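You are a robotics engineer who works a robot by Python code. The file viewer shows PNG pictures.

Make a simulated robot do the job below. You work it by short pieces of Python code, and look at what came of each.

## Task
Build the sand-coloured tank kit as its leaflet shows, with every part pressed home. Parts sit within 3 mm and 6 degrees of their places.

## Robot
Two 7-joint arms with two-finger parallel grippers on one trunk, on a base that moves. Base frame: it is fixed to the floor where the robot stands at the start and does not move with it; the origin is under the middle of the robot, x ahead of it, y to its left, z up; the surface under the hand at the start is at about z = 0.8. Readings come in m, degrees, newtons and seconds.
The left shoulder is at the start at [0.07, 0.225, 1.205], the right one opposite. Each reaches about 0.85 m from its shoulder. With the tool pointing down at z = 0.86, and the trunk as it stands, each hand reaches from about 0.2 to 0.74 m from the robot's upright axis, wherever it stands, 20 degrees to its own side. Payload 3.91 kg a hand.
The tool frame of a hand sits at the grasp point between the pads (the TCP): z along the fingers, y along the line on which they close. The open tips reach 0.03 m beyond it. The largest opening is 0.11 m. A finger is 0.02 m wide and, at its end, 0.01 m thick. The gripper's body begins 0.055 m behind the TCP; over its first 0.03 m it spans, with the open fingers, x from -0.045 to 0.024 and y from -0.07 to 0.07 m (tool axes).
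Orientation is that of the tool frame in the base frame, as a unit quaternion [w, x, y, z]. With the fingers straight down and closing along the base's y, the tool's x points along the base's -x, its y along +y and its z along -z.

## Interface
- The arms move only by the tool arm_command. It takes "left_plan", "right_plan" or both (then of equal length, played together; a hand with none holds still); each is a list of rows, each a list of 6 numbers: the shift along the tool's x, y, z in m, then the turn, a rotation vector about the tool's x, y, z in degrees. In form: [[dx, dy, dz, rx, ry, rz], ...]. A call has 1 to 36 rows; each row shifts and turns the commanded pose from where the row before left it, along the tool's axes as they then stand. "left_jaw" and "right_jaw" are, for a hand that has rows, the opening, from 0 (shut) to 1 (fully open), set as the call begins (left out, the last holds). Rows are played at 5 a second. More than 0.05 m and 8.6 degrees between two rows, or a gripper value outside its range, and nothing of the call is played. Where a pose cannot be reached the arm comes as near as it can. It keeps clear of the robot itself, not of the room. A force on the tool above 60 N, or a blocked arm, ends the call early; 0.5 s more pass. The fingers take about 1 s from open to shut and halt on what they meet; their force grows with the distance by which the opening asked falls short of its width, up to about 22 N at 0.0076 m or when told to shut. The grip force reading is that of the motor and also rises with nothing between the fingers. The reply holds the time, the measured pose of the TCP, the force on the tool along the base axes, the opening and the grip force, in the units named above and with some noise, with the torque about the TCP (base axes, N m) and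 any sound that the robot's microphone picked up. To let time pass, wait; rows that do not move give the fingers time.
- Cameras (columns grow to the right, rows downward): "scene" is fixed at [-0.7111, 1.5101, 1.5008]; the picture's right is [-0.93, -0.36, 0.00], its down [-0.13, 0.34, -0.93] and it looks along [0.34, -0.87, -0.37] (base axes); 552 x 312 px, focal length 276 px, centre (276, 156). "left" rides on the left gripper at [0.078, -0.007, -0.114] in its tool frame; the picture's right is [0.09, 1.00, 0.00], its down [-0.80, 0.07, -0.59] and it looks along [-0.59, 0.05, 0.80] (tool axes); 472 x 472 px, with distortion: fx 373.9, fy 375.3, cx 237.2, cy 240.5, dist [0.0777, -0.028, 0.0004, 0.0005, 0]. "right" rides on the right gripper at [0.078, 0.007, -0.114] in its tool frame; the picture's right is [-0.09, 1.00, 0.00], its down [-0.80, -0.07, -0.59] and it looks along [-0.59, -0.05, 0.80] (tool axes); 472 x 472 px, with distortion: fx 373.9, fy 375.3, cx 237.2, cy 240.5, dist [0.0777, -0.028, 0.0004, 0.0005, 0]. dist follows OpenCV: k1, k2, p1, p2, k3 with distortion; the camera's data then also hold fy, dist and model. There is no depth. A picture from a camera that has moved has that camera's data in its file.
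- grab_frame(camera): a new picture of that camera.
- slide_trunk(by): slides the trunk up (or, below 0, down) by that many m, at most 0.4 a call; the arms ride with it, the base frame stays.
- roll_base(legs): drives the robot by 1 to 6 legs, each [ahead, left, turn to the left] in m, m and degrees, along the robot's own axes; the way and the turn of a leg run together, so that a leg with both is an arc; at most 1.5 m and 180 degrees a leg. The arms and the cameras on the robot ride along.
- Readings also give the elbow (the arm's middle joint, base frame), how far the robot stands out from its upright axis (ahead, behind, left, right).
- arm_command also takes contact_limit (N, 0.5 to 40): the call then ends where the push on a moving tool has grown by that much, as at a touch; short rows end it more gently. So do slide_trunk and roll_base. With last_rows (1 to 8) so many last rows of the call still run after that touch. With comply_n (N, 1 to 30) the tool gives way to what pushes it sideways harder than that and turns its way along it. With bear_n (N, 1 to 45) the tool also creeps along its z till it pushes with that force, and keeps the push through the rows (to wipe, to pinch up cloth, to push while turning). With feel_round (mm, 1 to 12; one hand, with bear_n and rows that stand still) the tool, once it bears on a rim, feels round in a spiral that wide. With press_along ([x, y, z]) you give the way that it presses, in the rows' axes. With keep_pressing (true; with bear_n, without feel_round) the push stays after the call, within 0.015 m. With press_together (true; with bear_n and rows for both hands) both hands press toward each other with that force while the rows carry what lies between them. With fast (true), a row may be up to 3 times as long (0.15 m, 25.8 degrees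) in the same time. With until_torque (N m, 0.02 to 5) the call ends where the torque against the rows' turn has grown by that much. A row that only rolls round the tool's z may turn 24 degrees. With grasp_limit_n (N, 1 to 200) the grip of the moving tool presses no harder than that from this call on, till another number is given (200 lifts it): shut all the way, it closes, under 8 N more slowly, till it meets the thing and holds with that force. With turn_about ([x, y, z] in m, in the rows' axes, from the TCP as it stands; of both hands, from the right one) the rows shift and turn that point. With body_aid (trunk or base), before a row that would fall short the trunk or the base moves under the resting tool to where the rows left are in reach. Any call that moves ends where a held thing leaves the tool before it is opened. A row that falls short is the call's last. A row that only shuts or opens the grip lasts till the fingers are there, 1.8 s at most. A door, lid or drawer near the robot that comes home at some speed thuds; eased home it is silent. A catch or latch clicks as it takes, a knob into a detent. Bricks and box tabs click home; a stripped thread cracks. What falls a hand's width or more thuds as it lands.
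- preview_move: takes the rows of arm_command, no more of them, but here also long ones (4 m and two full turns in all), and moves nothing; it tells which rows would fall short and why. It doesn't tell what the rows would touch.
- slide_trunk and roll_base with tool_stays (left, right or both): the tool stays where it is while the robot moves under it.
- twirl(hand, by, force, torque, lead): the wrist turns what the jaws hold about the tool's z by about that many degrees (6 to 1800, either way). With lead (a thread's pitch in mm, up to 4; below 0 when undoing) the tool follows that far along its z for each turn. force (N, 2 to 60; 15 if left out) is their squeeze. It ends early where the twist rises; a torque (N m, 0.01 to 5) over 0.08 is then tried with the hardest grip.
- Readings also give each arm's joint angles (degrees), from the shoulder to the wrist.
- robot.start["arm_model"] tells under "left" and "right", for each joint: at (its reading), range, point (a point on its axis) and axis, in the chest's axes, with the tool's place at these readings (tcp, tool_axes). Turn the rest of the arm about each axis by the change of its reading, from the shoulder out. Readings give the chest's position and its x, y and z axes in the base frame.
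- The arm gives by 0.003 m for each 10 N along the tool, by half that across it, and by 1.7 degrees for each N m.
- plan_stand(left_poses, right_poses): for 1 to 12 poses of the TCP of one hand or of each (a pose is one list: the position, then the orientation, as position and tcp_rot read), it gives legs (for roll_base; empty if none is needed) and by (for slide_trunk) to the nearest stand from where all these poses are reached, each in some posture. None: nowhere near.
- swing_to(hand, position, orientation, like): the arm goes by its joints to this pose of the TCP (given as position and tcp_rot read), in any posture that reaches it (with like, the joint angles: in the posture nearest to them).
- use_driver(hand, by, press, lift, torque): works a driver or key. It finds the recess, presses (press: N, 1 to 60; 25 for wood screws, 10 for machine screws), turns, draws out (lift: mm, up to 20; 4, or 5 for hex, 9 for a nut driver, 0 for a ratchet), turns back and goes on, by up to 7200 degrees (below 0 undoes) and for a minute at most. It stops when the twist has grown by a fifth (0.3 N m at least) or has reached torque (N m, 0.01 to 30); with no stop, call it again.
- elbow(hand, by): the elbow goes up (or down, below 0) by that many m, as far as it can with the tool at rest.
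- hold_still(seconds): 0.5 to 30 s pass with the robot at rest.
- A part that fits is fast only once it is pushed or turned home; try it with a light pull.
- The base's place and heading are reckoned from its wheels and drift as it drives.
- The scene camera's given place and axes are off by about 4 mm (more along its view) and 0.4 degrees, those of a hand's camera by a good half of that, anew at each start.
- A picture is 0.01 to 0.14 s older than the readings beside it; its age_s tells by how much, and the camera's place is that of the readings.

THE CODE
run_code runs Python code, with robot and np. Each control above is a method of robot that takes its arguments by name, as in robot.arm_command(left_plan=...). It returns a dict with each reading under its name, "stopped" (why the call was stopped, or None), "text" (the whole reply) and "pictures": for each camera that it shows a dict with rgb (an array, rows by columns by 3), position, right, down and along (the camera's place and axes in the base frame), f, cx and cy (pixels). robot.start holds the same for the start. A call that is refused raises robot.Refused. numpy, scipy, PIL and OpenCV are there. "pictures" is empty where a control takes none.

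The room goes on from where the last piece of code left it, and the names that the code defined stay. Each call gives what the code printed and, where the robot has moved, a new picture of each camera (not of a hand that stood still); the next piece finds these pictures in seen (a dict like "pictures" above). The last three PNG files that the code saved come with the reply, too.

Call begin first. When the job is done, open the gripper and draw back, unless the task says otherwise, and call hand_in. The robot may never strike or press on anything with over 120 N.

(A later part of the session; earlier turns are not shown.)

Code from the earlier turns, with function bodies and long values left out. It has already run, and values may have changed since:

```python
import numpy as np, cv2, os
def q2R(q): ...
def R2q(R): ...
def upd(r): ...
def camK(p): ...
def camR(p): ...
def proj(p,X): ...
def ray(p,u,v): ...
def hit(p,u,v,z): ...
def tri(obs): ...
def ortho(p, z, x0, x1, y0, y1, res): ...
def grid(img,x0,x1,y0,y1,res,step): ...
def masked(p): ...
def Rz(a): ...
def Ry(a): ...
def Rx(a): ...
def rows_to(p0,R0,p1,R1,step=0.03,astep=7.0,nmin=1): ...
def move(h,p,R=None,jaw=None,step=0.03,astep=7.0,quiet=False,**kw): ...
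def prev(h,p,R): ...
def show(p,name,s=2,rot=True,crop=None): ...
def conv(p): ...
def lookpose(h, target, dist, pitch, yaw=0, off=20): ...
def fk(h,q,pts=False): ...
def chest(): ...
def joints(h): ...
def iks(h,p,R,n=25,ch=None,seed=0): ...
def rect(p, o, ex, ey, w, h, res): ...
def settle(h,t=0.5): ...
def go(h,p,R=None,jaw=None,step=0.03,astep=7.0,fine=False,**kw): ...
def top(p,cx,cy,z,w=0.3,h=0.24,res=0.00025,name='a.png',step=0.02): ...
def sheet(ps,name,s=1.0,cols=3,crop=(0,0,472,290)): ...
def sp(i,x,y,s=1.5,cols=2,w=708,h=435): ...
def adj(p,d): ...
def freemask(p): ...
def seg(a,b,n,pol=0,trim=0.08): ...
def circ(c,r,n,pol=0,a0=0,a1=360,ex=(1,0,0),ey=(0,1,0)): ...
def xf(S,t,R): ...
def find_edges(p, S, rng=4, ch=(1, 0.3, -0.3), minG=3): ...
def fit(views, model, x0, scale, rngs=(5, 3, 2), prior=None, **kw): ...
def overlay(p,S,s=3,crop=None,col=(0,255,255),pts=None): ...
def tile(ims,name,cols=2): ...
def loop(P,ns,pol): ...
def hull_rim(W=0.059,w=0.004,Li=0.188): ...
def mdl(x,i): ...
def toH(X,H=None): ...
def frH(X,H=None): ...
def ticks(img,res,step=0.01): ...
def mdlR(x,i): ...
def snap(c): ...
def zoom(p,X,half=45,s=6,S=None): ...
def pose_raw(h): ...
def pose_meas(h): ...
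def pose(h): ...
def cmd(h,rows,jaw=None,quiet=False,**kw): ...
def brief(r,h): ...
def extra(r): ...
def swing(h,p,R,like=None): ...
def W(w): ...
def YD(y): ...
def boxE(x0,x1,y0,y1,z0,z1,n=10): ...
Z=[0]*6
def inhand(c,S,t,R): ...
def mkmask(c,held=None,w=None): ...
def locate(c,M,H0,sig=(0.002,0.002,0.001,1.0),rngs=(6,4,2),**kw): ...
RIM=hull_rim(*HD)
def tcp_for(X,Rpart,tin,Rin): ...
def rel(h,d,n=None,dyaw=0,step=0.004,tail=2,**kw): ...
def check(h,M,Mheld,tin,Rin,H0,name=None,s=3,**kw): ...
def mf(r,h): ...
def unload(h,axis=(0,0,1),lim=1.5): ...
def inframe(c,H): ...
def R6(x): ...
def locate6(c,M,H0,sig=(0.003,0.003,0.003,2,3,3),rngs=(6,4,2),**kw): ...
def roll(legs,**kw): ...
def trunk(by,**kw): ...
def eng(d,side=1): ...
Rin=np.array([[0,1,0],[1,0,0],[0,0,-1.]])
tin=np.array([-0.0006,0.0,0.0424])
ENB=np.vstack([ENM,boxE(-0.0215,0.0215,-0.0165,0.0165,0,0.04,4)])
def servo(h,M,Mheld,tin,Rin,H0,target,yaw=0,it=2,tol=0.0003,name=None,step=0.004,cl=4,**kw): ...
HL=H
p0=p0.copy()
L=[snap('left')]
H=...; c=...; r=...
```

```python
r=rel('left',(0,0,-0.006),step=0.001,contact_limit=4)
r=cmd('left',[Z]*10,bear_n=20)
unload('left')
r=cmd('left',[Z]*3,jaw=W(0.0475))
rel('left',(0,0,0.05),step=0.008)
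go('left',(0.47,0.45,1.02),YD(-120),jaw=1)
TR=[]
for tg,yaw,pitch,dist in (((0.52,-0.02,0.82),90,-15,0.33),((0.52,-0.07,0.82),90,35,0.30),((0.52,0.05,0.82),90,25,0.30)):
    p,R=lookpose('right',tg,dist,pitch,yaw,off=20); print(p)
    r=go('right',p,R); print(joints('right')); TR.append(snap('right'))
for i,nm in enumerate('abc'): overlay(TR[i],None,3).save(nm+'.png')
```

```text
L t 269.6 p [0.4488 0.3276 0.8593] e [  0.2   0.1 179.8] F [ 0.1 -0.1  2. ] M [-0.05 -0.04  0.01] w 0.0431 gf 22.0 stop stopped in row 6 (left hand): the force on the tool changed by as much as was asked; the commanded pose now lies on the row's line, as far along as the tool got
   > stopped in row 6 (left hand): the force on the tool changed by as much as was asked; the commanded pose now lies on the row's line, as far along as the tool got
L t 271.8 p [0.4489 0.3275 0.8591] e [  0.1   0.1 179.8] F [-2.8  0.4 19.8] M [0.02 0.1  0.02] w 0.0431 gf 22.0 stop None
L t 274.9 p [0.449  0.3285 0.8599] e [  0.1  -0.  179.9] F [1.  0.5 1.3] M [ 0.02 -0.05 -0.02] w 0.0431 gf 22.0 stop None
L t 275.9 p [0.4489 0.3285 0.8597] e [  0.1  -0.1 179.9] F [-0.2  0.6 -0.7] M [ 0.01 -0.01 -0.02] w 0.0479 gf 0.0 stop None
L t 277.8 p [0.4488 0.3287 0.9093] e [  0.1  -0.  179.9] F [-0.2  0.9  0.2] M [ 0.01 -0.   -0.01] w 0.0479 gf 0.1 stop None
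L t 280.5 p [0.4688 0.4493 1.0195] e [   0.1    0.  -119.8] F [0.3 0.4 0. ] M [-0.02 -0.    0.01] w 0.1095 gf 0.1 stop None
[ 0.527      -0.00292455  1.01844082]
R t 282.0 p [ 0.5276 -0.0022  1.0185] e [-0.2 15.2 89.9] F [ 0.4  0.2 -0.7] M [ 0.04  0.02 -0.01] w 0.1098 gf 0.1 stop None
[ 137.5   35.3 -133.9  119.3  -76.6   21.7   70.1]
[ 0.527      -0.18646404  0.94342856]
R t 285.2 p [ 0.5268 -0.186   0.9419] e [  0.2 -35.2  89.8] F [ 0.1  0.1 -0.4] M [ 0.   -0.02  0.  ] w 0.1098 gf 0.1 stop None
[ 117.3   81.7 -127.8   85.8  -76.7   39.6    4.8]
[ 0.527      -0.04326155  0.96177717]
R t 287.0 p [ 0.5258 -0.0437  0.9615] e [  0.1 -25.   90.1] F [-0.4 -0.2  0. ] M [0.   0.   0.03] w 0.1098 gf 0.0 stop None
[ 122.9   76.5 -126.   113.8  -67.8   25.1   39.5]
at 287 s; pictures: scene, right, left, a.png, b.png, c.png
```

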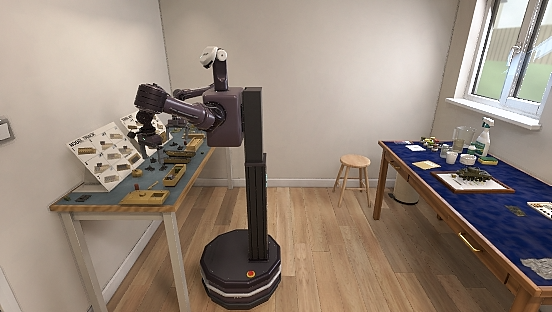

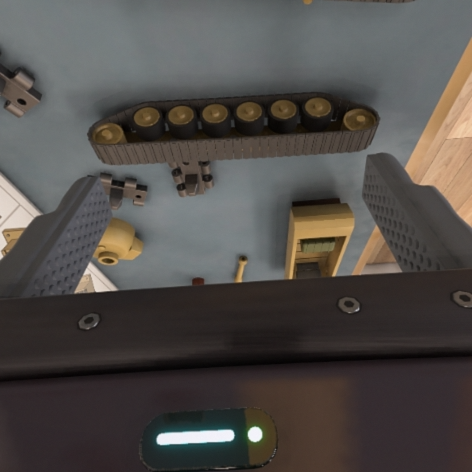

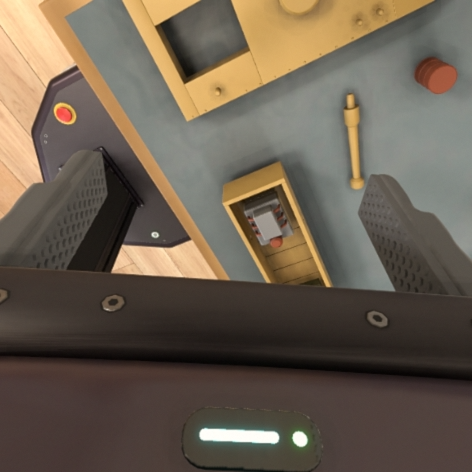

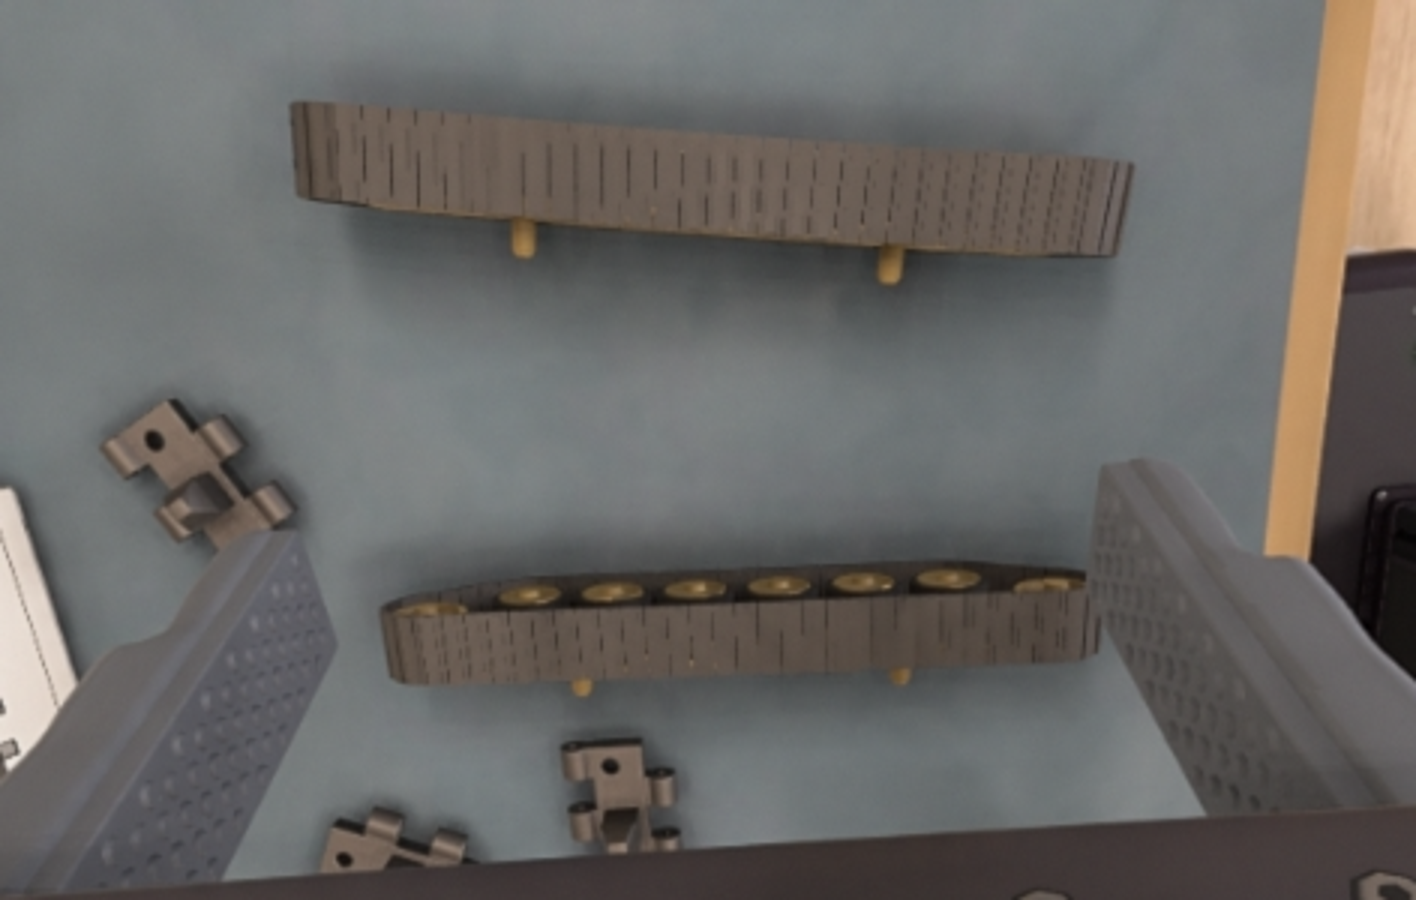

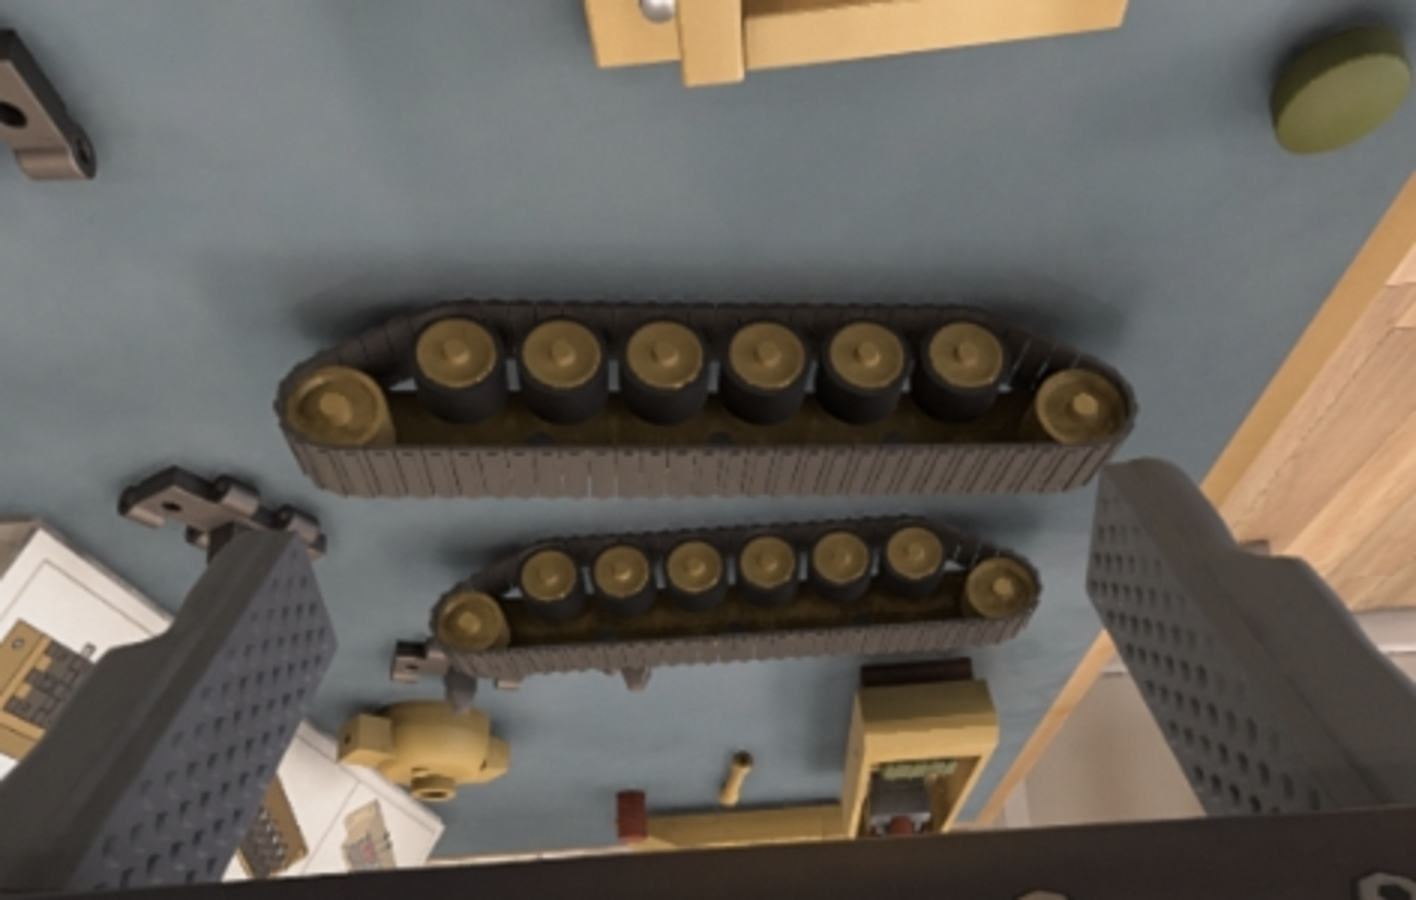

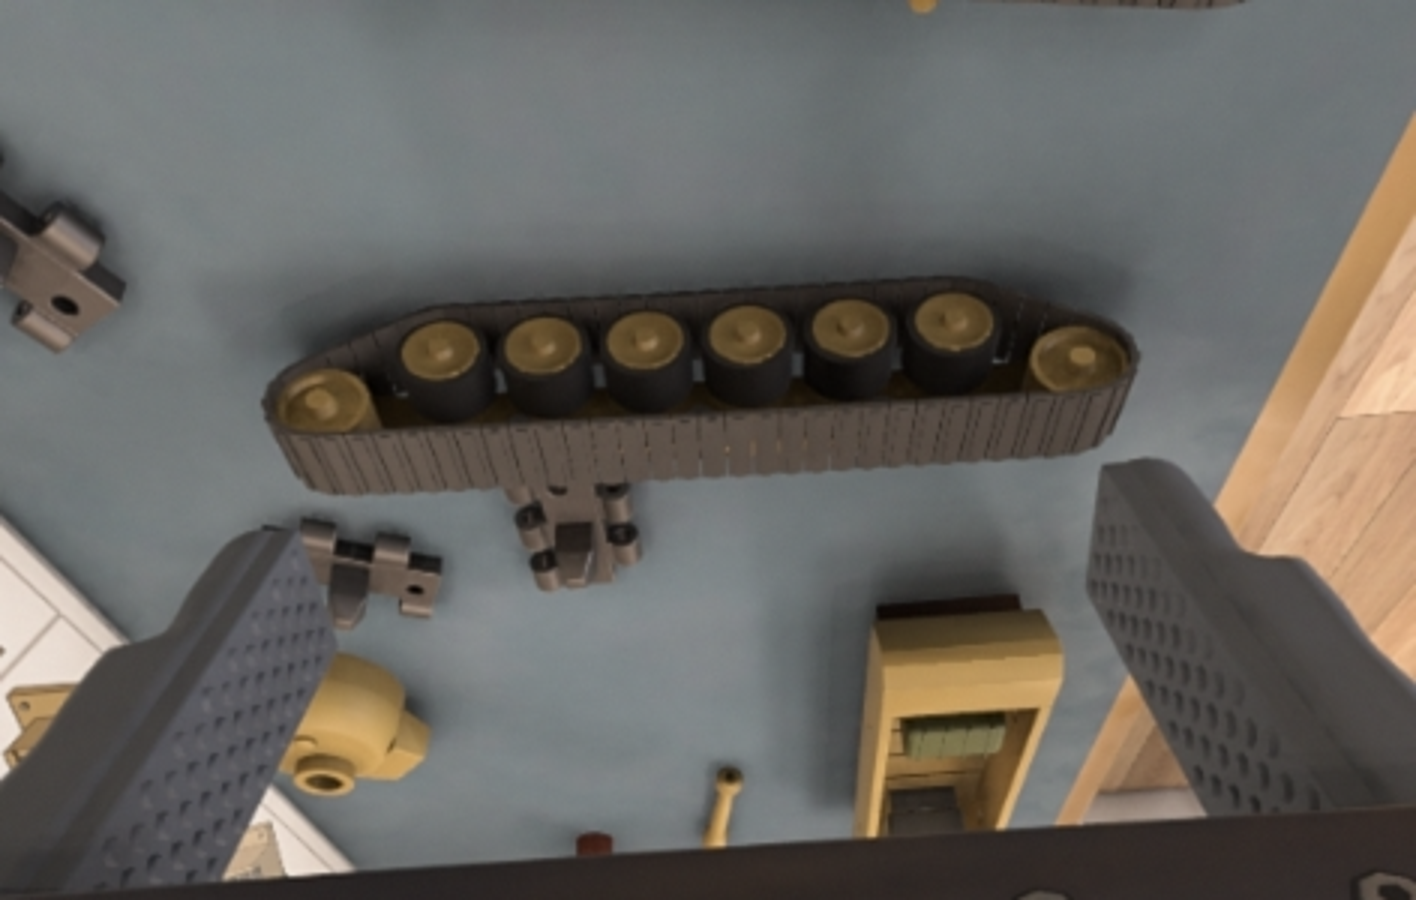

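```python
go('right',(0.53,0.05,1.0),YD(150))
for tg,yaw,pitch,dist in (((0.52,0.05,0.83),270,8,0.30),((0.52,-0.07,0.83),270,8,0.30)):
    p,R=lookpose('right',tg,dist,pitch,yaw,off=20); print(p)
    r=go('right',p,R); print(joints('right')); TR.append(snap('right'))
for i,nm in ((3,'a'),(4,'b')): overlay(TR[i],None,3).save(nm+'.png')
```

```text
R t 289.8 p [0.5321 0.0508 1.    ] e [  0.    0.1 149.9] F [ 0.5 -0.6  0.2] M [ 0.02 -0.02  0.  ] w 0.1098 gf 0.1 stop None
[0.513      0.09773483 0.99284922]
R t 294.6 p [0.5116 0.0978 0.9931] e [  0.  -8. -90.] F [ 0.4  0.2 -0.2] M [-0.    0.04  0.  ] w 0.1098 gf 0.1 stop None
[ 133.1   25.8 -127.5  120.5  -65.9   24.5  -94.2]
[ 0.513      -0.02226517  0.99284922]
R t 296.3 p [ 0.5129 -0.0234  0.9937] e [ -0.   -7.8 -89.9] F [0.9 0.3 0.2] M [ 0.05 -0.02  0.  ] w 0.1098 gf 0.0 stop None
[ 139.3   46.3 -138.3  123.3  -72.8   18.4 -114.6]
at 296 s; pictures: scene, right, a.png, b.png
```

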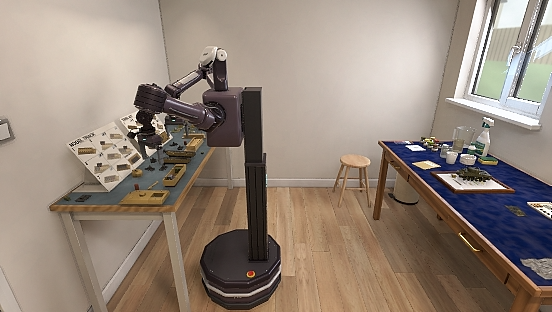

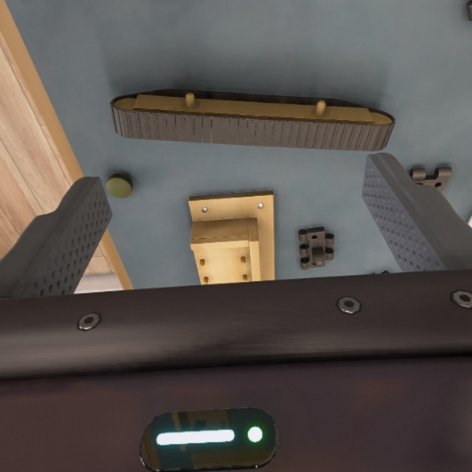

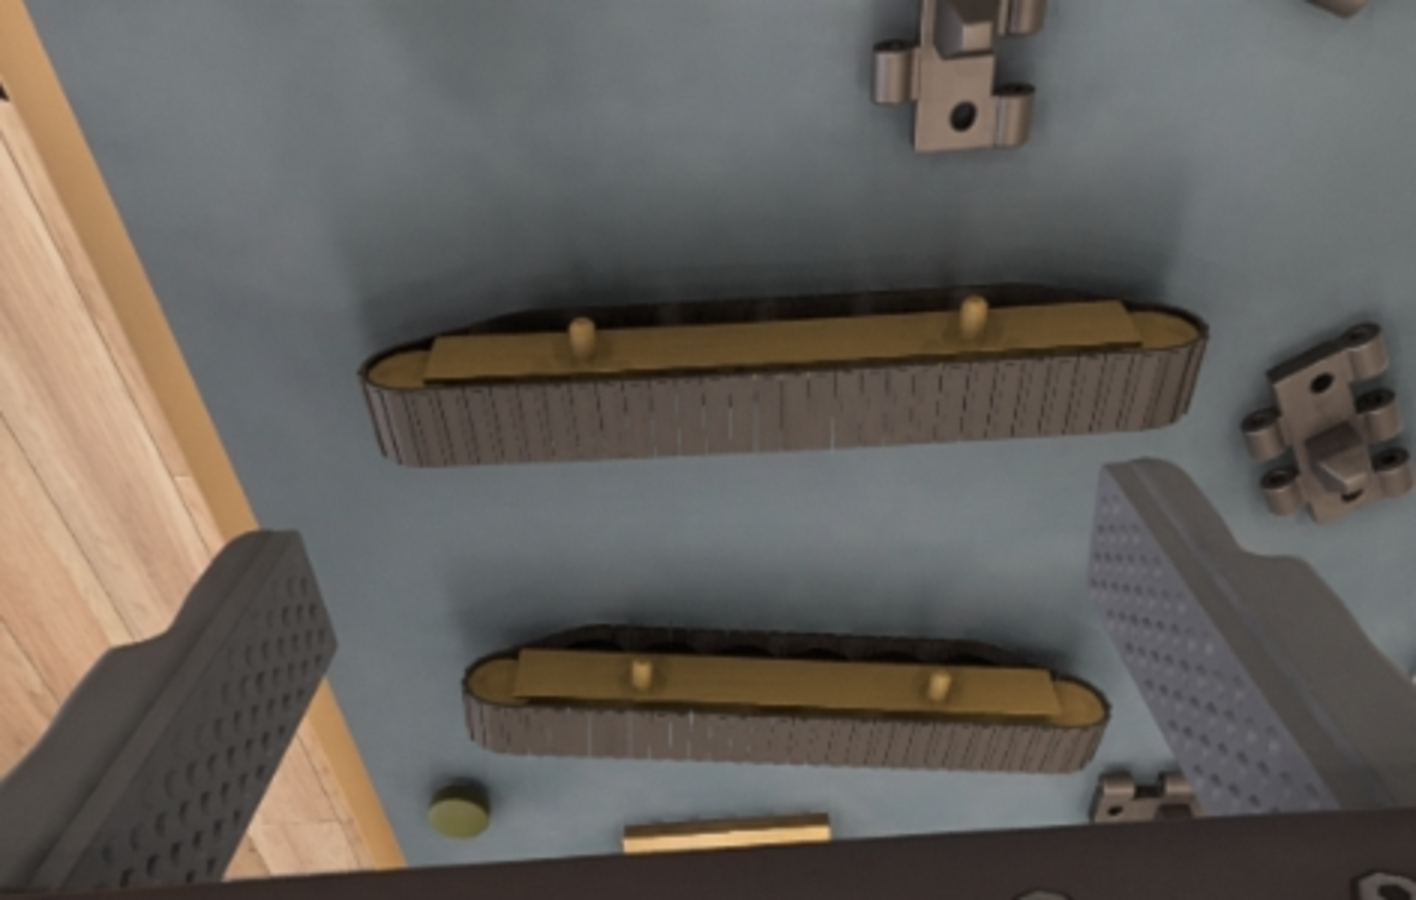

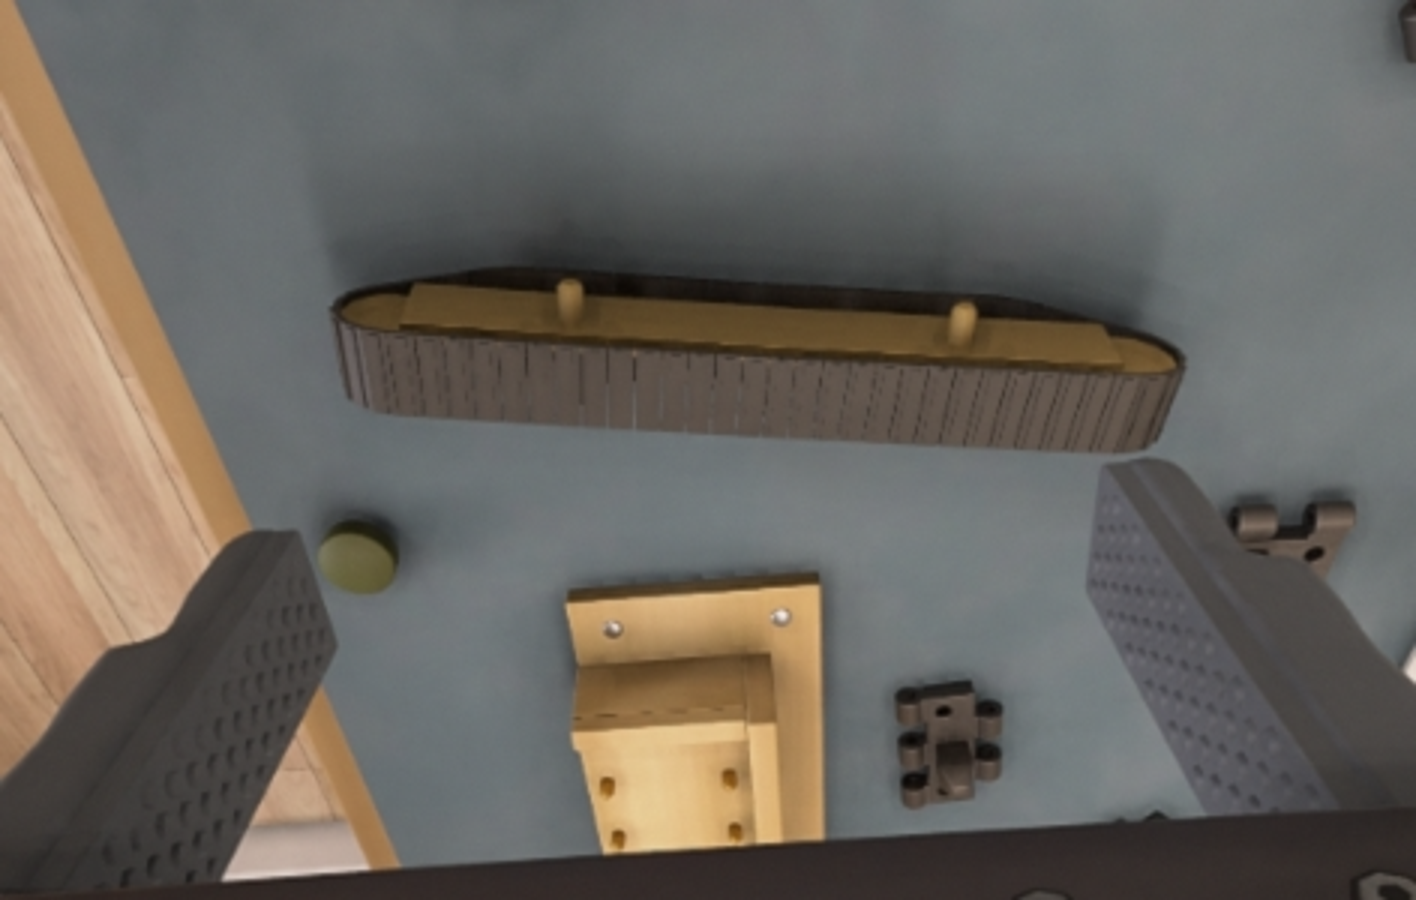

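```python
def P3(c,x,y,s=3): return (c,(x+.5)/s-.5,(y+.5)/s-.5)
t0,t1,t2,t3,t4=TR
pts={'B pin far tip':[P3(t0,524,255),P3(t3,939,680),P3(t4,965,309)],
'B pin near tip':[P3(t0,889,281),P3(t3,642,666),P3(t4,570,287)],
'B pin far root':[P3(t0,524,220),P3(t4,960,339)],
'B pin near root':[P3(t0,892,246),P3(t4,571,317)],
'B end far inner':[P3(t0,296,196),P3(t3,1111,708),P3(t4,1187,358)],
'B end near inner':[P3(t0,1118,255),P3(t3,462,685),P3(t4,330,307)],
'B end far outer':[P3(t0,290,106),P3(t1,275,405),P3(t4,1161,437)],
'B end near outer':[P3(t0,1135,165),P3(t1,1139,406),P3(t4,343,390)],
'A pin far tip':[P3(t0,582,692),P3(t3,975,303)],
'A pin near tip':[P3(t0,901,680),P3(t3,582,326)],
'A end far outer':[P3(t0,380,610),P3(t1,430,620),P3(t2,262,405),P3(t3,1191,410)],
}
E={}
for k,o in pts.items():
    X,e=tri(o); E[k]=X; print(k,np.round(X,4),np.abs(e).max())
```

```text
B pin far tip [ 0.5757 -0.0565  0.8309] 1.4
B pin near tip [ 0.4818 -0.0422  0.8299] 0.8
B pin far root [ 0.5758 -0.0648  0.8286] 0.3
B pin near root [ 0.481  -0.0503  0.8282] 0.3
B end far inner [ 0.6314 -0.0746  0.8312] 1.2
B end near inner [ 0.4246 -0.0421  0.8319] 0.9
B end far outer [ 0.629  -0.0949  0.8313] 1.4
B end near outer [ 0.4215 -0.0624  0.8314] 0.8
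A pin far tip [0.5771 0.0644 0.8288] 1.2
A pin near tip [0.4813 0.0682 0.8291] 0.5
A end far outer [0.633  0.0324 0.8303] 1.9
at 296 s; pictures: none, as the robot has not moved
```

```python
def pin_sil(c,x,zp,r,y0,y1,Rw,tw,n=4):
    # silhouette of a pin lying along local y
    cam=Rw.T@(c['position']-tw); v=cam-np.array([x,0,zp]); v[1]=0; v/=np.linalg.norm(v); s=np.cross([0,1,0],v)
    o=np.array([x,0,zp])
    return np.vstack([seg(o+s*r+[0,y0,0],o+s*r+[0,y1,0],n,1),seg(o-s*r+[0,y0,0],o-s*r+[0,y1,0],n,-1)])
def trk(d,c,P,pins=True):
    h,yi,yo,L,zp,rp,sp_=d; Rw=Rz(P[3]); tw=np.array(P[:3])
    S=[seg((-0.09,yi,h),(0.09,yi,h),30,0),seg((-0.09,-yo,h),(0.09,-yo,h),30,0)]
    cam=Rw.T@(c['position']-tw)
    for sx in (-1,1):
        cc=np.array([sx*(L/2-0.012),0,h-0.012]); v=cam-cc; v[1]=0; v/=np.linalg.norm(v); s=np.cross([0,1,0],v); s=s*np.sign(s[0])*sx
        S.append(seg(cc+s*0.012+[0,-yo,0],cc+s*0.012+[0,yi,0],8,0,0.2))
        if pins: S.append(pin_sil(c,sx*sp_/2,zp,rp,0.001,0.007,Rw,tw))
    return xf(np.vstack(S),tw,Rw)
views=[(0,'B',1),(1,'B',0),(3,'B',1),(4,'B',1),(0,'A',0),(2,'A',0),(3,'A',1)]
def mT(x,i):
    k,w,pn=views[i]; c=adj(TR[k],np.r_[x[13+3*k:16+3*k],0,0,0])
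    P=[x[7],x[8],0.7995,x[9]] if w=='B' else [x[10],x[11],0.7995,x[12]]
    return c,trk(x[:7],c,P,pn)
x0=np.r_[0.0435,-0.0005,0.021,0.2095,0.030,0.003,0.096, 0.5284,-0.0576,-8.7, 0.529,0.057,-2.3, np.zeros(15)]
for c in TR: mkmask(c,w=0.11)
xt=fit(len(views),mT,x0,np.r_[[0.001]*9,0.3,0.001,0.001,0.3,[0.001]*15],(3,2,2,1.5),prior=lambda x:np.r_[x[13:]/0.0005*0.4,(x[1]+0.0005)/0.0001],ch=(1,0.3,-0.8))
print(np.round(xt[:7]*1000,1),np.round(xt[7:13],4),np.round(xt[13:]*1000,1))
tile([overlay(*mT(xt,i),1.5) for i in (0,1,2,3,4,6)],'a.png')
c,_=mT(xt,3); Rw=Rz(xt[9]); tw=np.array([xt[7],xt[8],0.7995])
i1=ticks(rect(c,tw+Rw@[0.11,0,0.05],Rw@[-1,0,0],np.array([0,0,-1.]),0.22,0.06,0.00016),0.00016,0.005)
c,_=mT(xt,0)
i2=ticks(rect(c,tw+Rw@[0.11,-0.03,xt[4]],Rw@[-1,0,0],Rw@[0,1,0],0.22,0.05,0.00016),0.00016,0.005)
tile([i1,i2],'b.png',1)
```

```text
n 553 med res 0.2
[ 42.4  -0.5  22.6 207.2  15.5   2.8 100.4] [ 0.529  -0.057  -8.8277  0.5296  0.0587 -2.2406] [ 0.   0.1 -1.4  0.5 -1.4  0.1 -0.4  0.4  3.6  0.7 -0.2 -0.2 -0.3  0.8  2.4]
at 296 s; pictures: a.png, b.png
```

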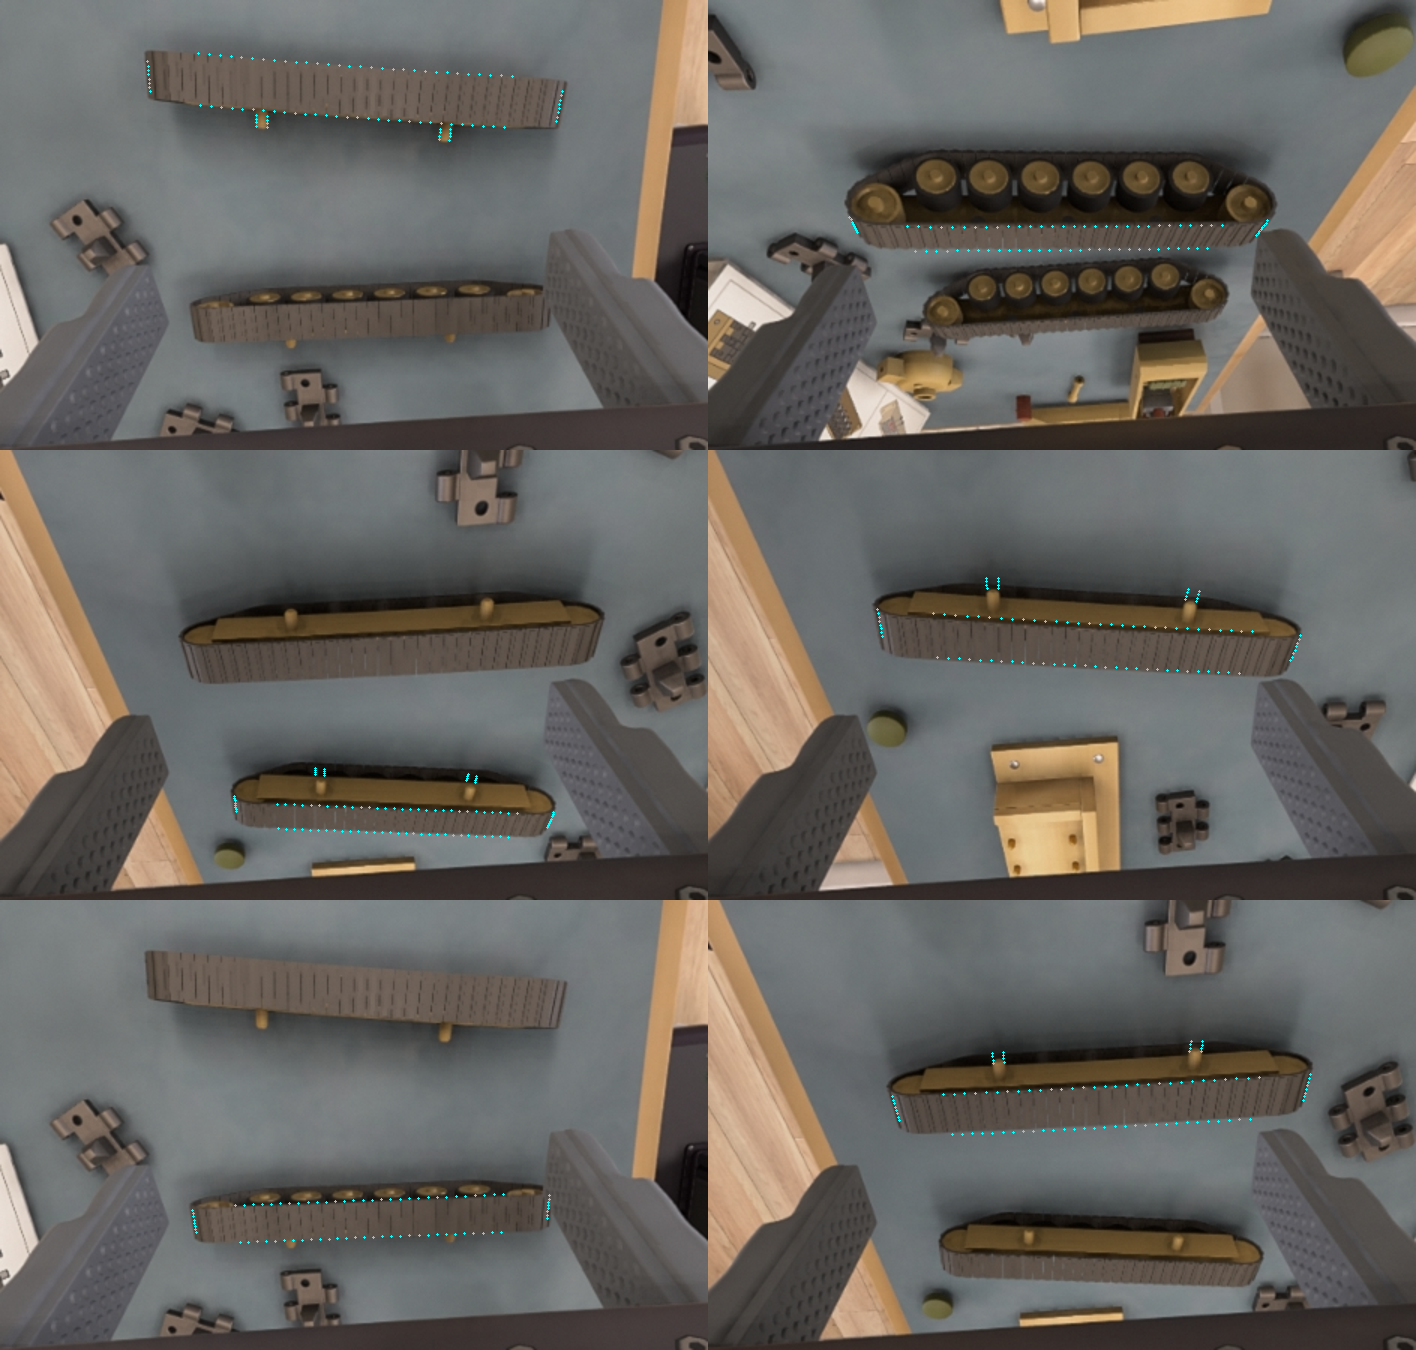

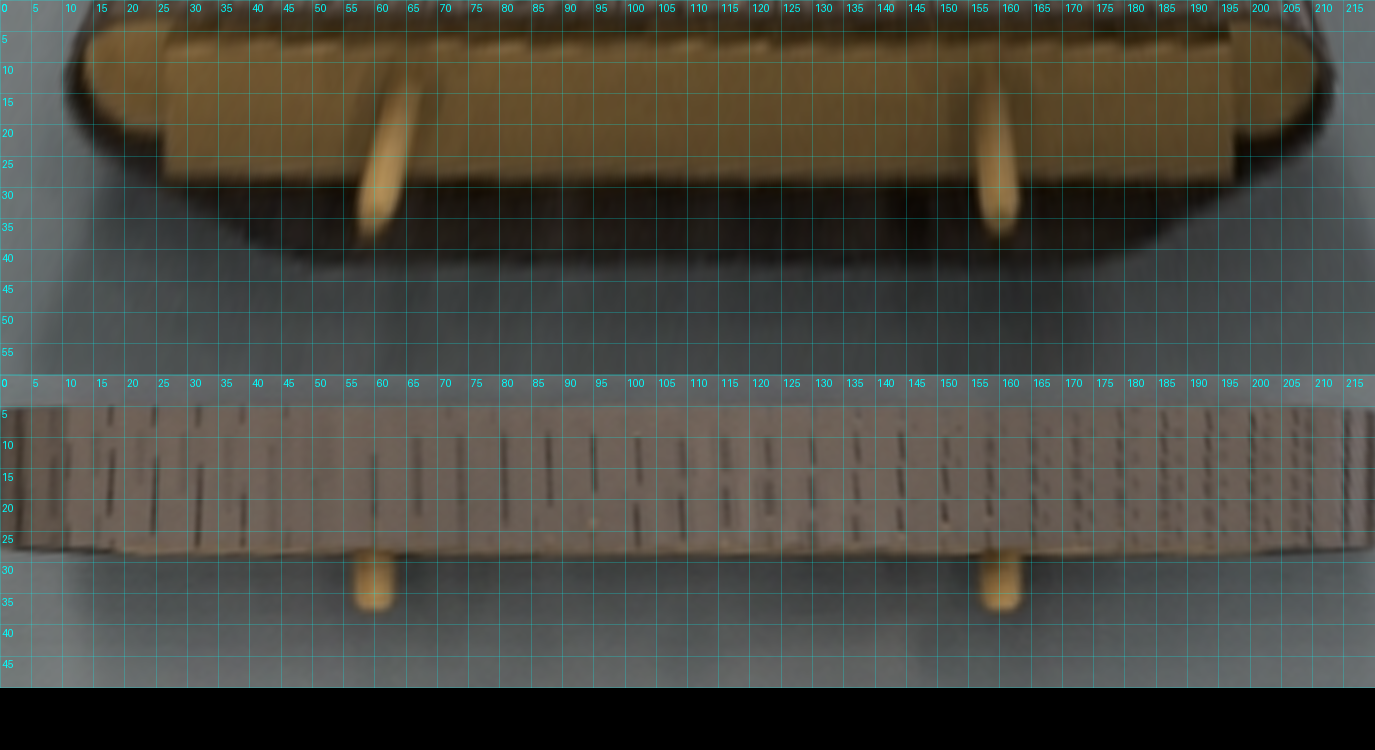

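```python
def trackM():
    S=[seg((-0.092,-0.001,0.0425),(0.092,-0.001,0.0425),36),seg((-0.092,-0.0215,0.0425),(0.092,-0.0215,0.0425),36)]
    for sx in (-1,1):
        S.append(seg((sx*0.1047,-0.0215,0.0315),(sx*0.1047,-0.001,0.0315),8))
        for y in (0,0.008): S.append(circ((sx*0.048,y,0.030),0.003,12,ex=(1,0,0),ey=(0,0,1)))
    return np.vstack(S)
TM=trackM()
PA=np.array([0.5293,0.0580,0.7995,-2.25]); PB=np.array([0.5287,-0.0574,0.7995,-8.8])
tile([overlay(TR[k],np.vstack([xf(TM,P_[:3],Rz(P_[3])) for P_ in (PA,PB)]),1.5) for k in (0,1,3,4)],'b.png')
go('right',(0.53,0.03,0.97),YD(177.75))
g=frH((0,-0.011,0),PA)
go('right',(g[0],g[1],0.90),YD(177.75),jaw=W(0.04))
c=snap('right'); print(joints('right'))
overlay(c,xf(TM,PA[:3],Rz(PA[3])),3).save('a.png')
```

```text
R t 299.6 p [0.5307 0.0291 0.9695] e [  0.   -0.1 177.8] F [ 0.5 -0.5  0.5] M [0.04 0.04 0.  ] w 0.1098 gf 0.0 stop None
R t 301.5 p [0.529  0.0475 0.9   ] e [  0.1   0.2 177.8] F [-0.5 -0.  -0.5] M [-0.01 -0.05  0.04] w 0.0403 gf 0.0 stop None
[ 113.9   42.9 -126.7  116.5  -64.7    6.5  -18. ]
at 302 s; pictures: scene, right, b.png, a.png
```

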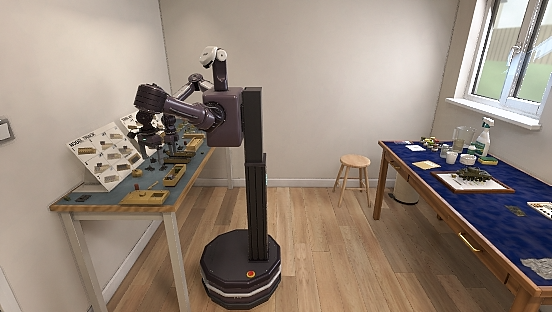

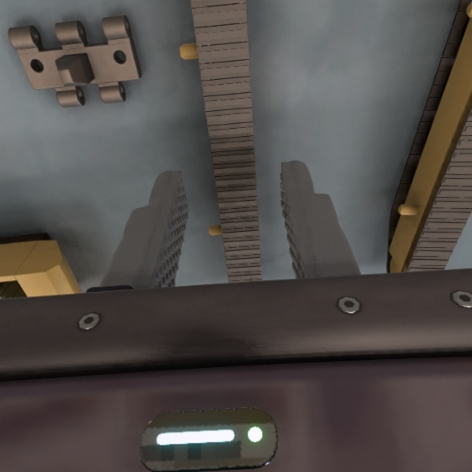

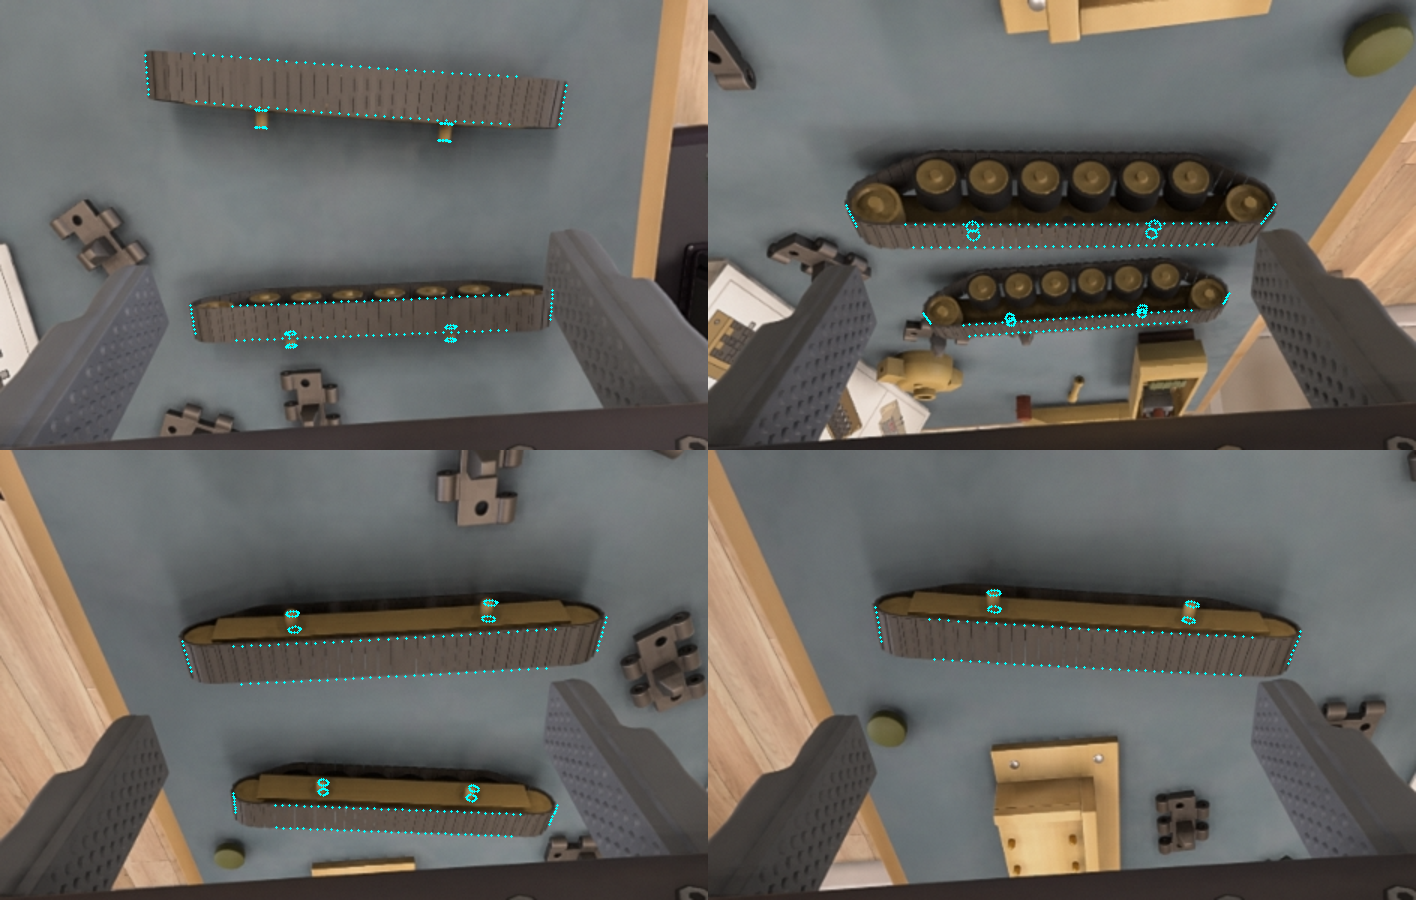

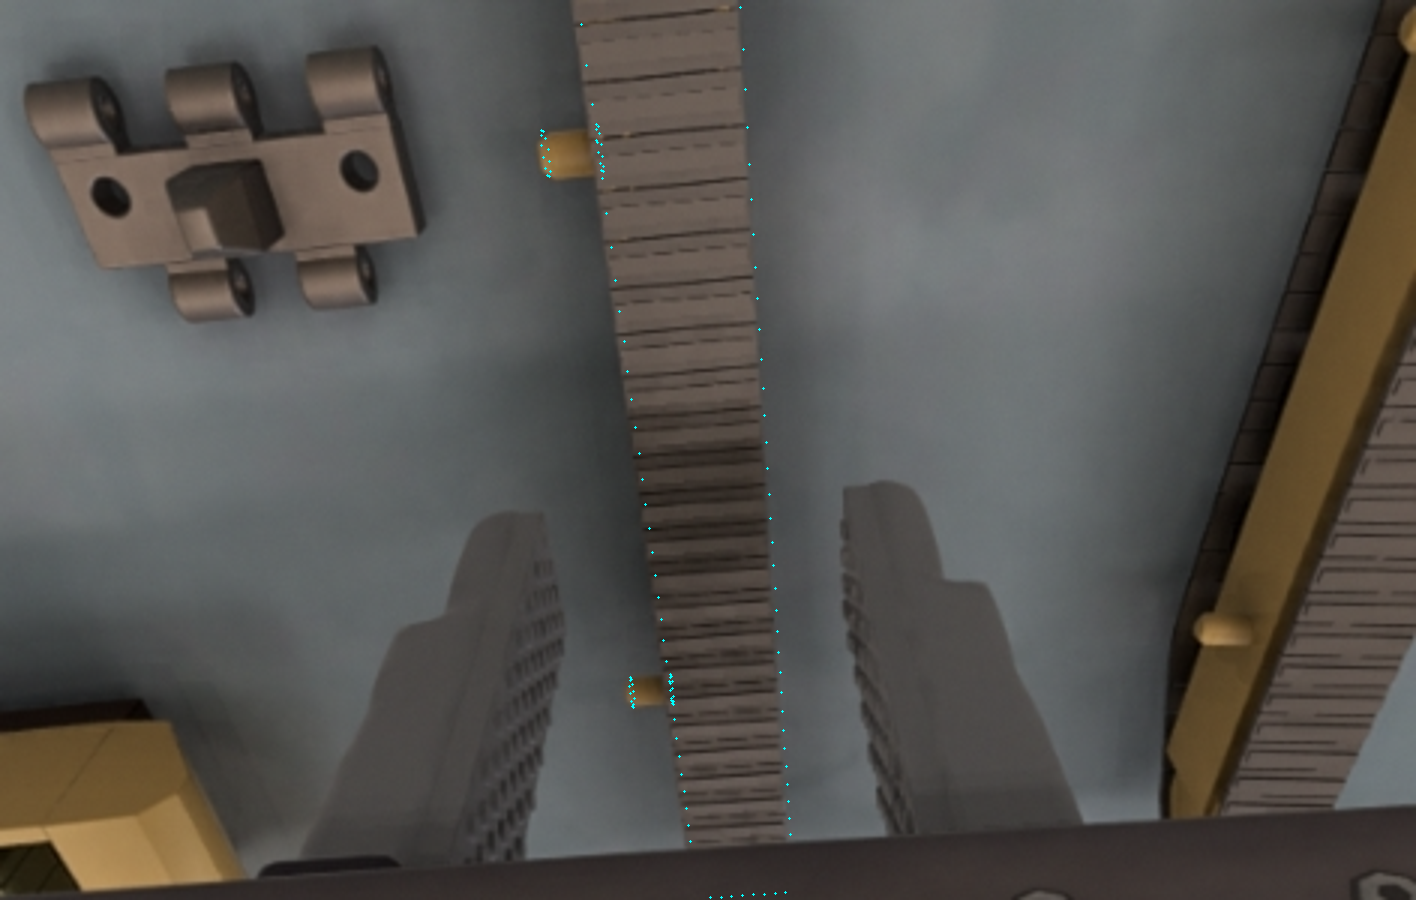

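```python
go('right',(g[0],g[1]+0.0005,0.8395),YD(177.75),step=0.008,contact_limit=4)
r=cmd('right',[Z]*2,jaw=W(0.027))
c0=snap('right')
r=cmd('right',[Z]*5,jaw=0)
GP=pose('right'); c1=snap('right')
go('right',(g[0],g[1],0.92),YD(177.75),step=0.015)
c2=snap('right')
Rin=GP[1].T@Rz(PA[3]); tin=GP[1].T@(PA[:3]-GP[0]); print(np.round(Rin,3),tin)
Rin=np.array([[1,0,0],[0,-1,0],[0,0,-1.]]); tin=np.array([0,-0.0108,tin[2]])
tile([overlay(c,inhand(c,TM,tin,Rin),3,(150,0,300,300)) for c in (c0,c1,c2)],'a.png',3)
```

```text
R t 304.5 p [0.5282 0.0481 0.8396] e [  0.1   0.2 177.8] F [0.8 0.1 0.2] M [ 0.02  0.   -0.07] w 0.0403 gf 0.0 stop None
R t 305.6 p [0.5284 0.0482 0.8396] e [  0.1   0.2 177.9] F [-0.  -0.1 -0.2] M [0.   0.04 0.  ] w 0.0272 gf 0.1 stop None
R t 307.2 p [0.5285 0.0483 0.8397] e [  0.2   0.1 177.9] F [-0.5  0.4 -0.4] M [0.02 0.02 0.01] w 0.0202 gf 22.4 stop None
R t 308.9 p [0.5292 0.0465 0.9197] e [  0.1   0.1 177.8] F [-0.3  0.4 -0.5] M [0.02 0.02 0.  ] w 0.0202 gf 21.6 stop None
[[ 1.     0.003  0.002]
 [ 0.003 -1.     0.003]
 [ 0.002 -0.003 -1.   ]] [ 0.00032386 -0.00987344  0.04015976]
at 309 s; pictures: scene, right, a.png
```

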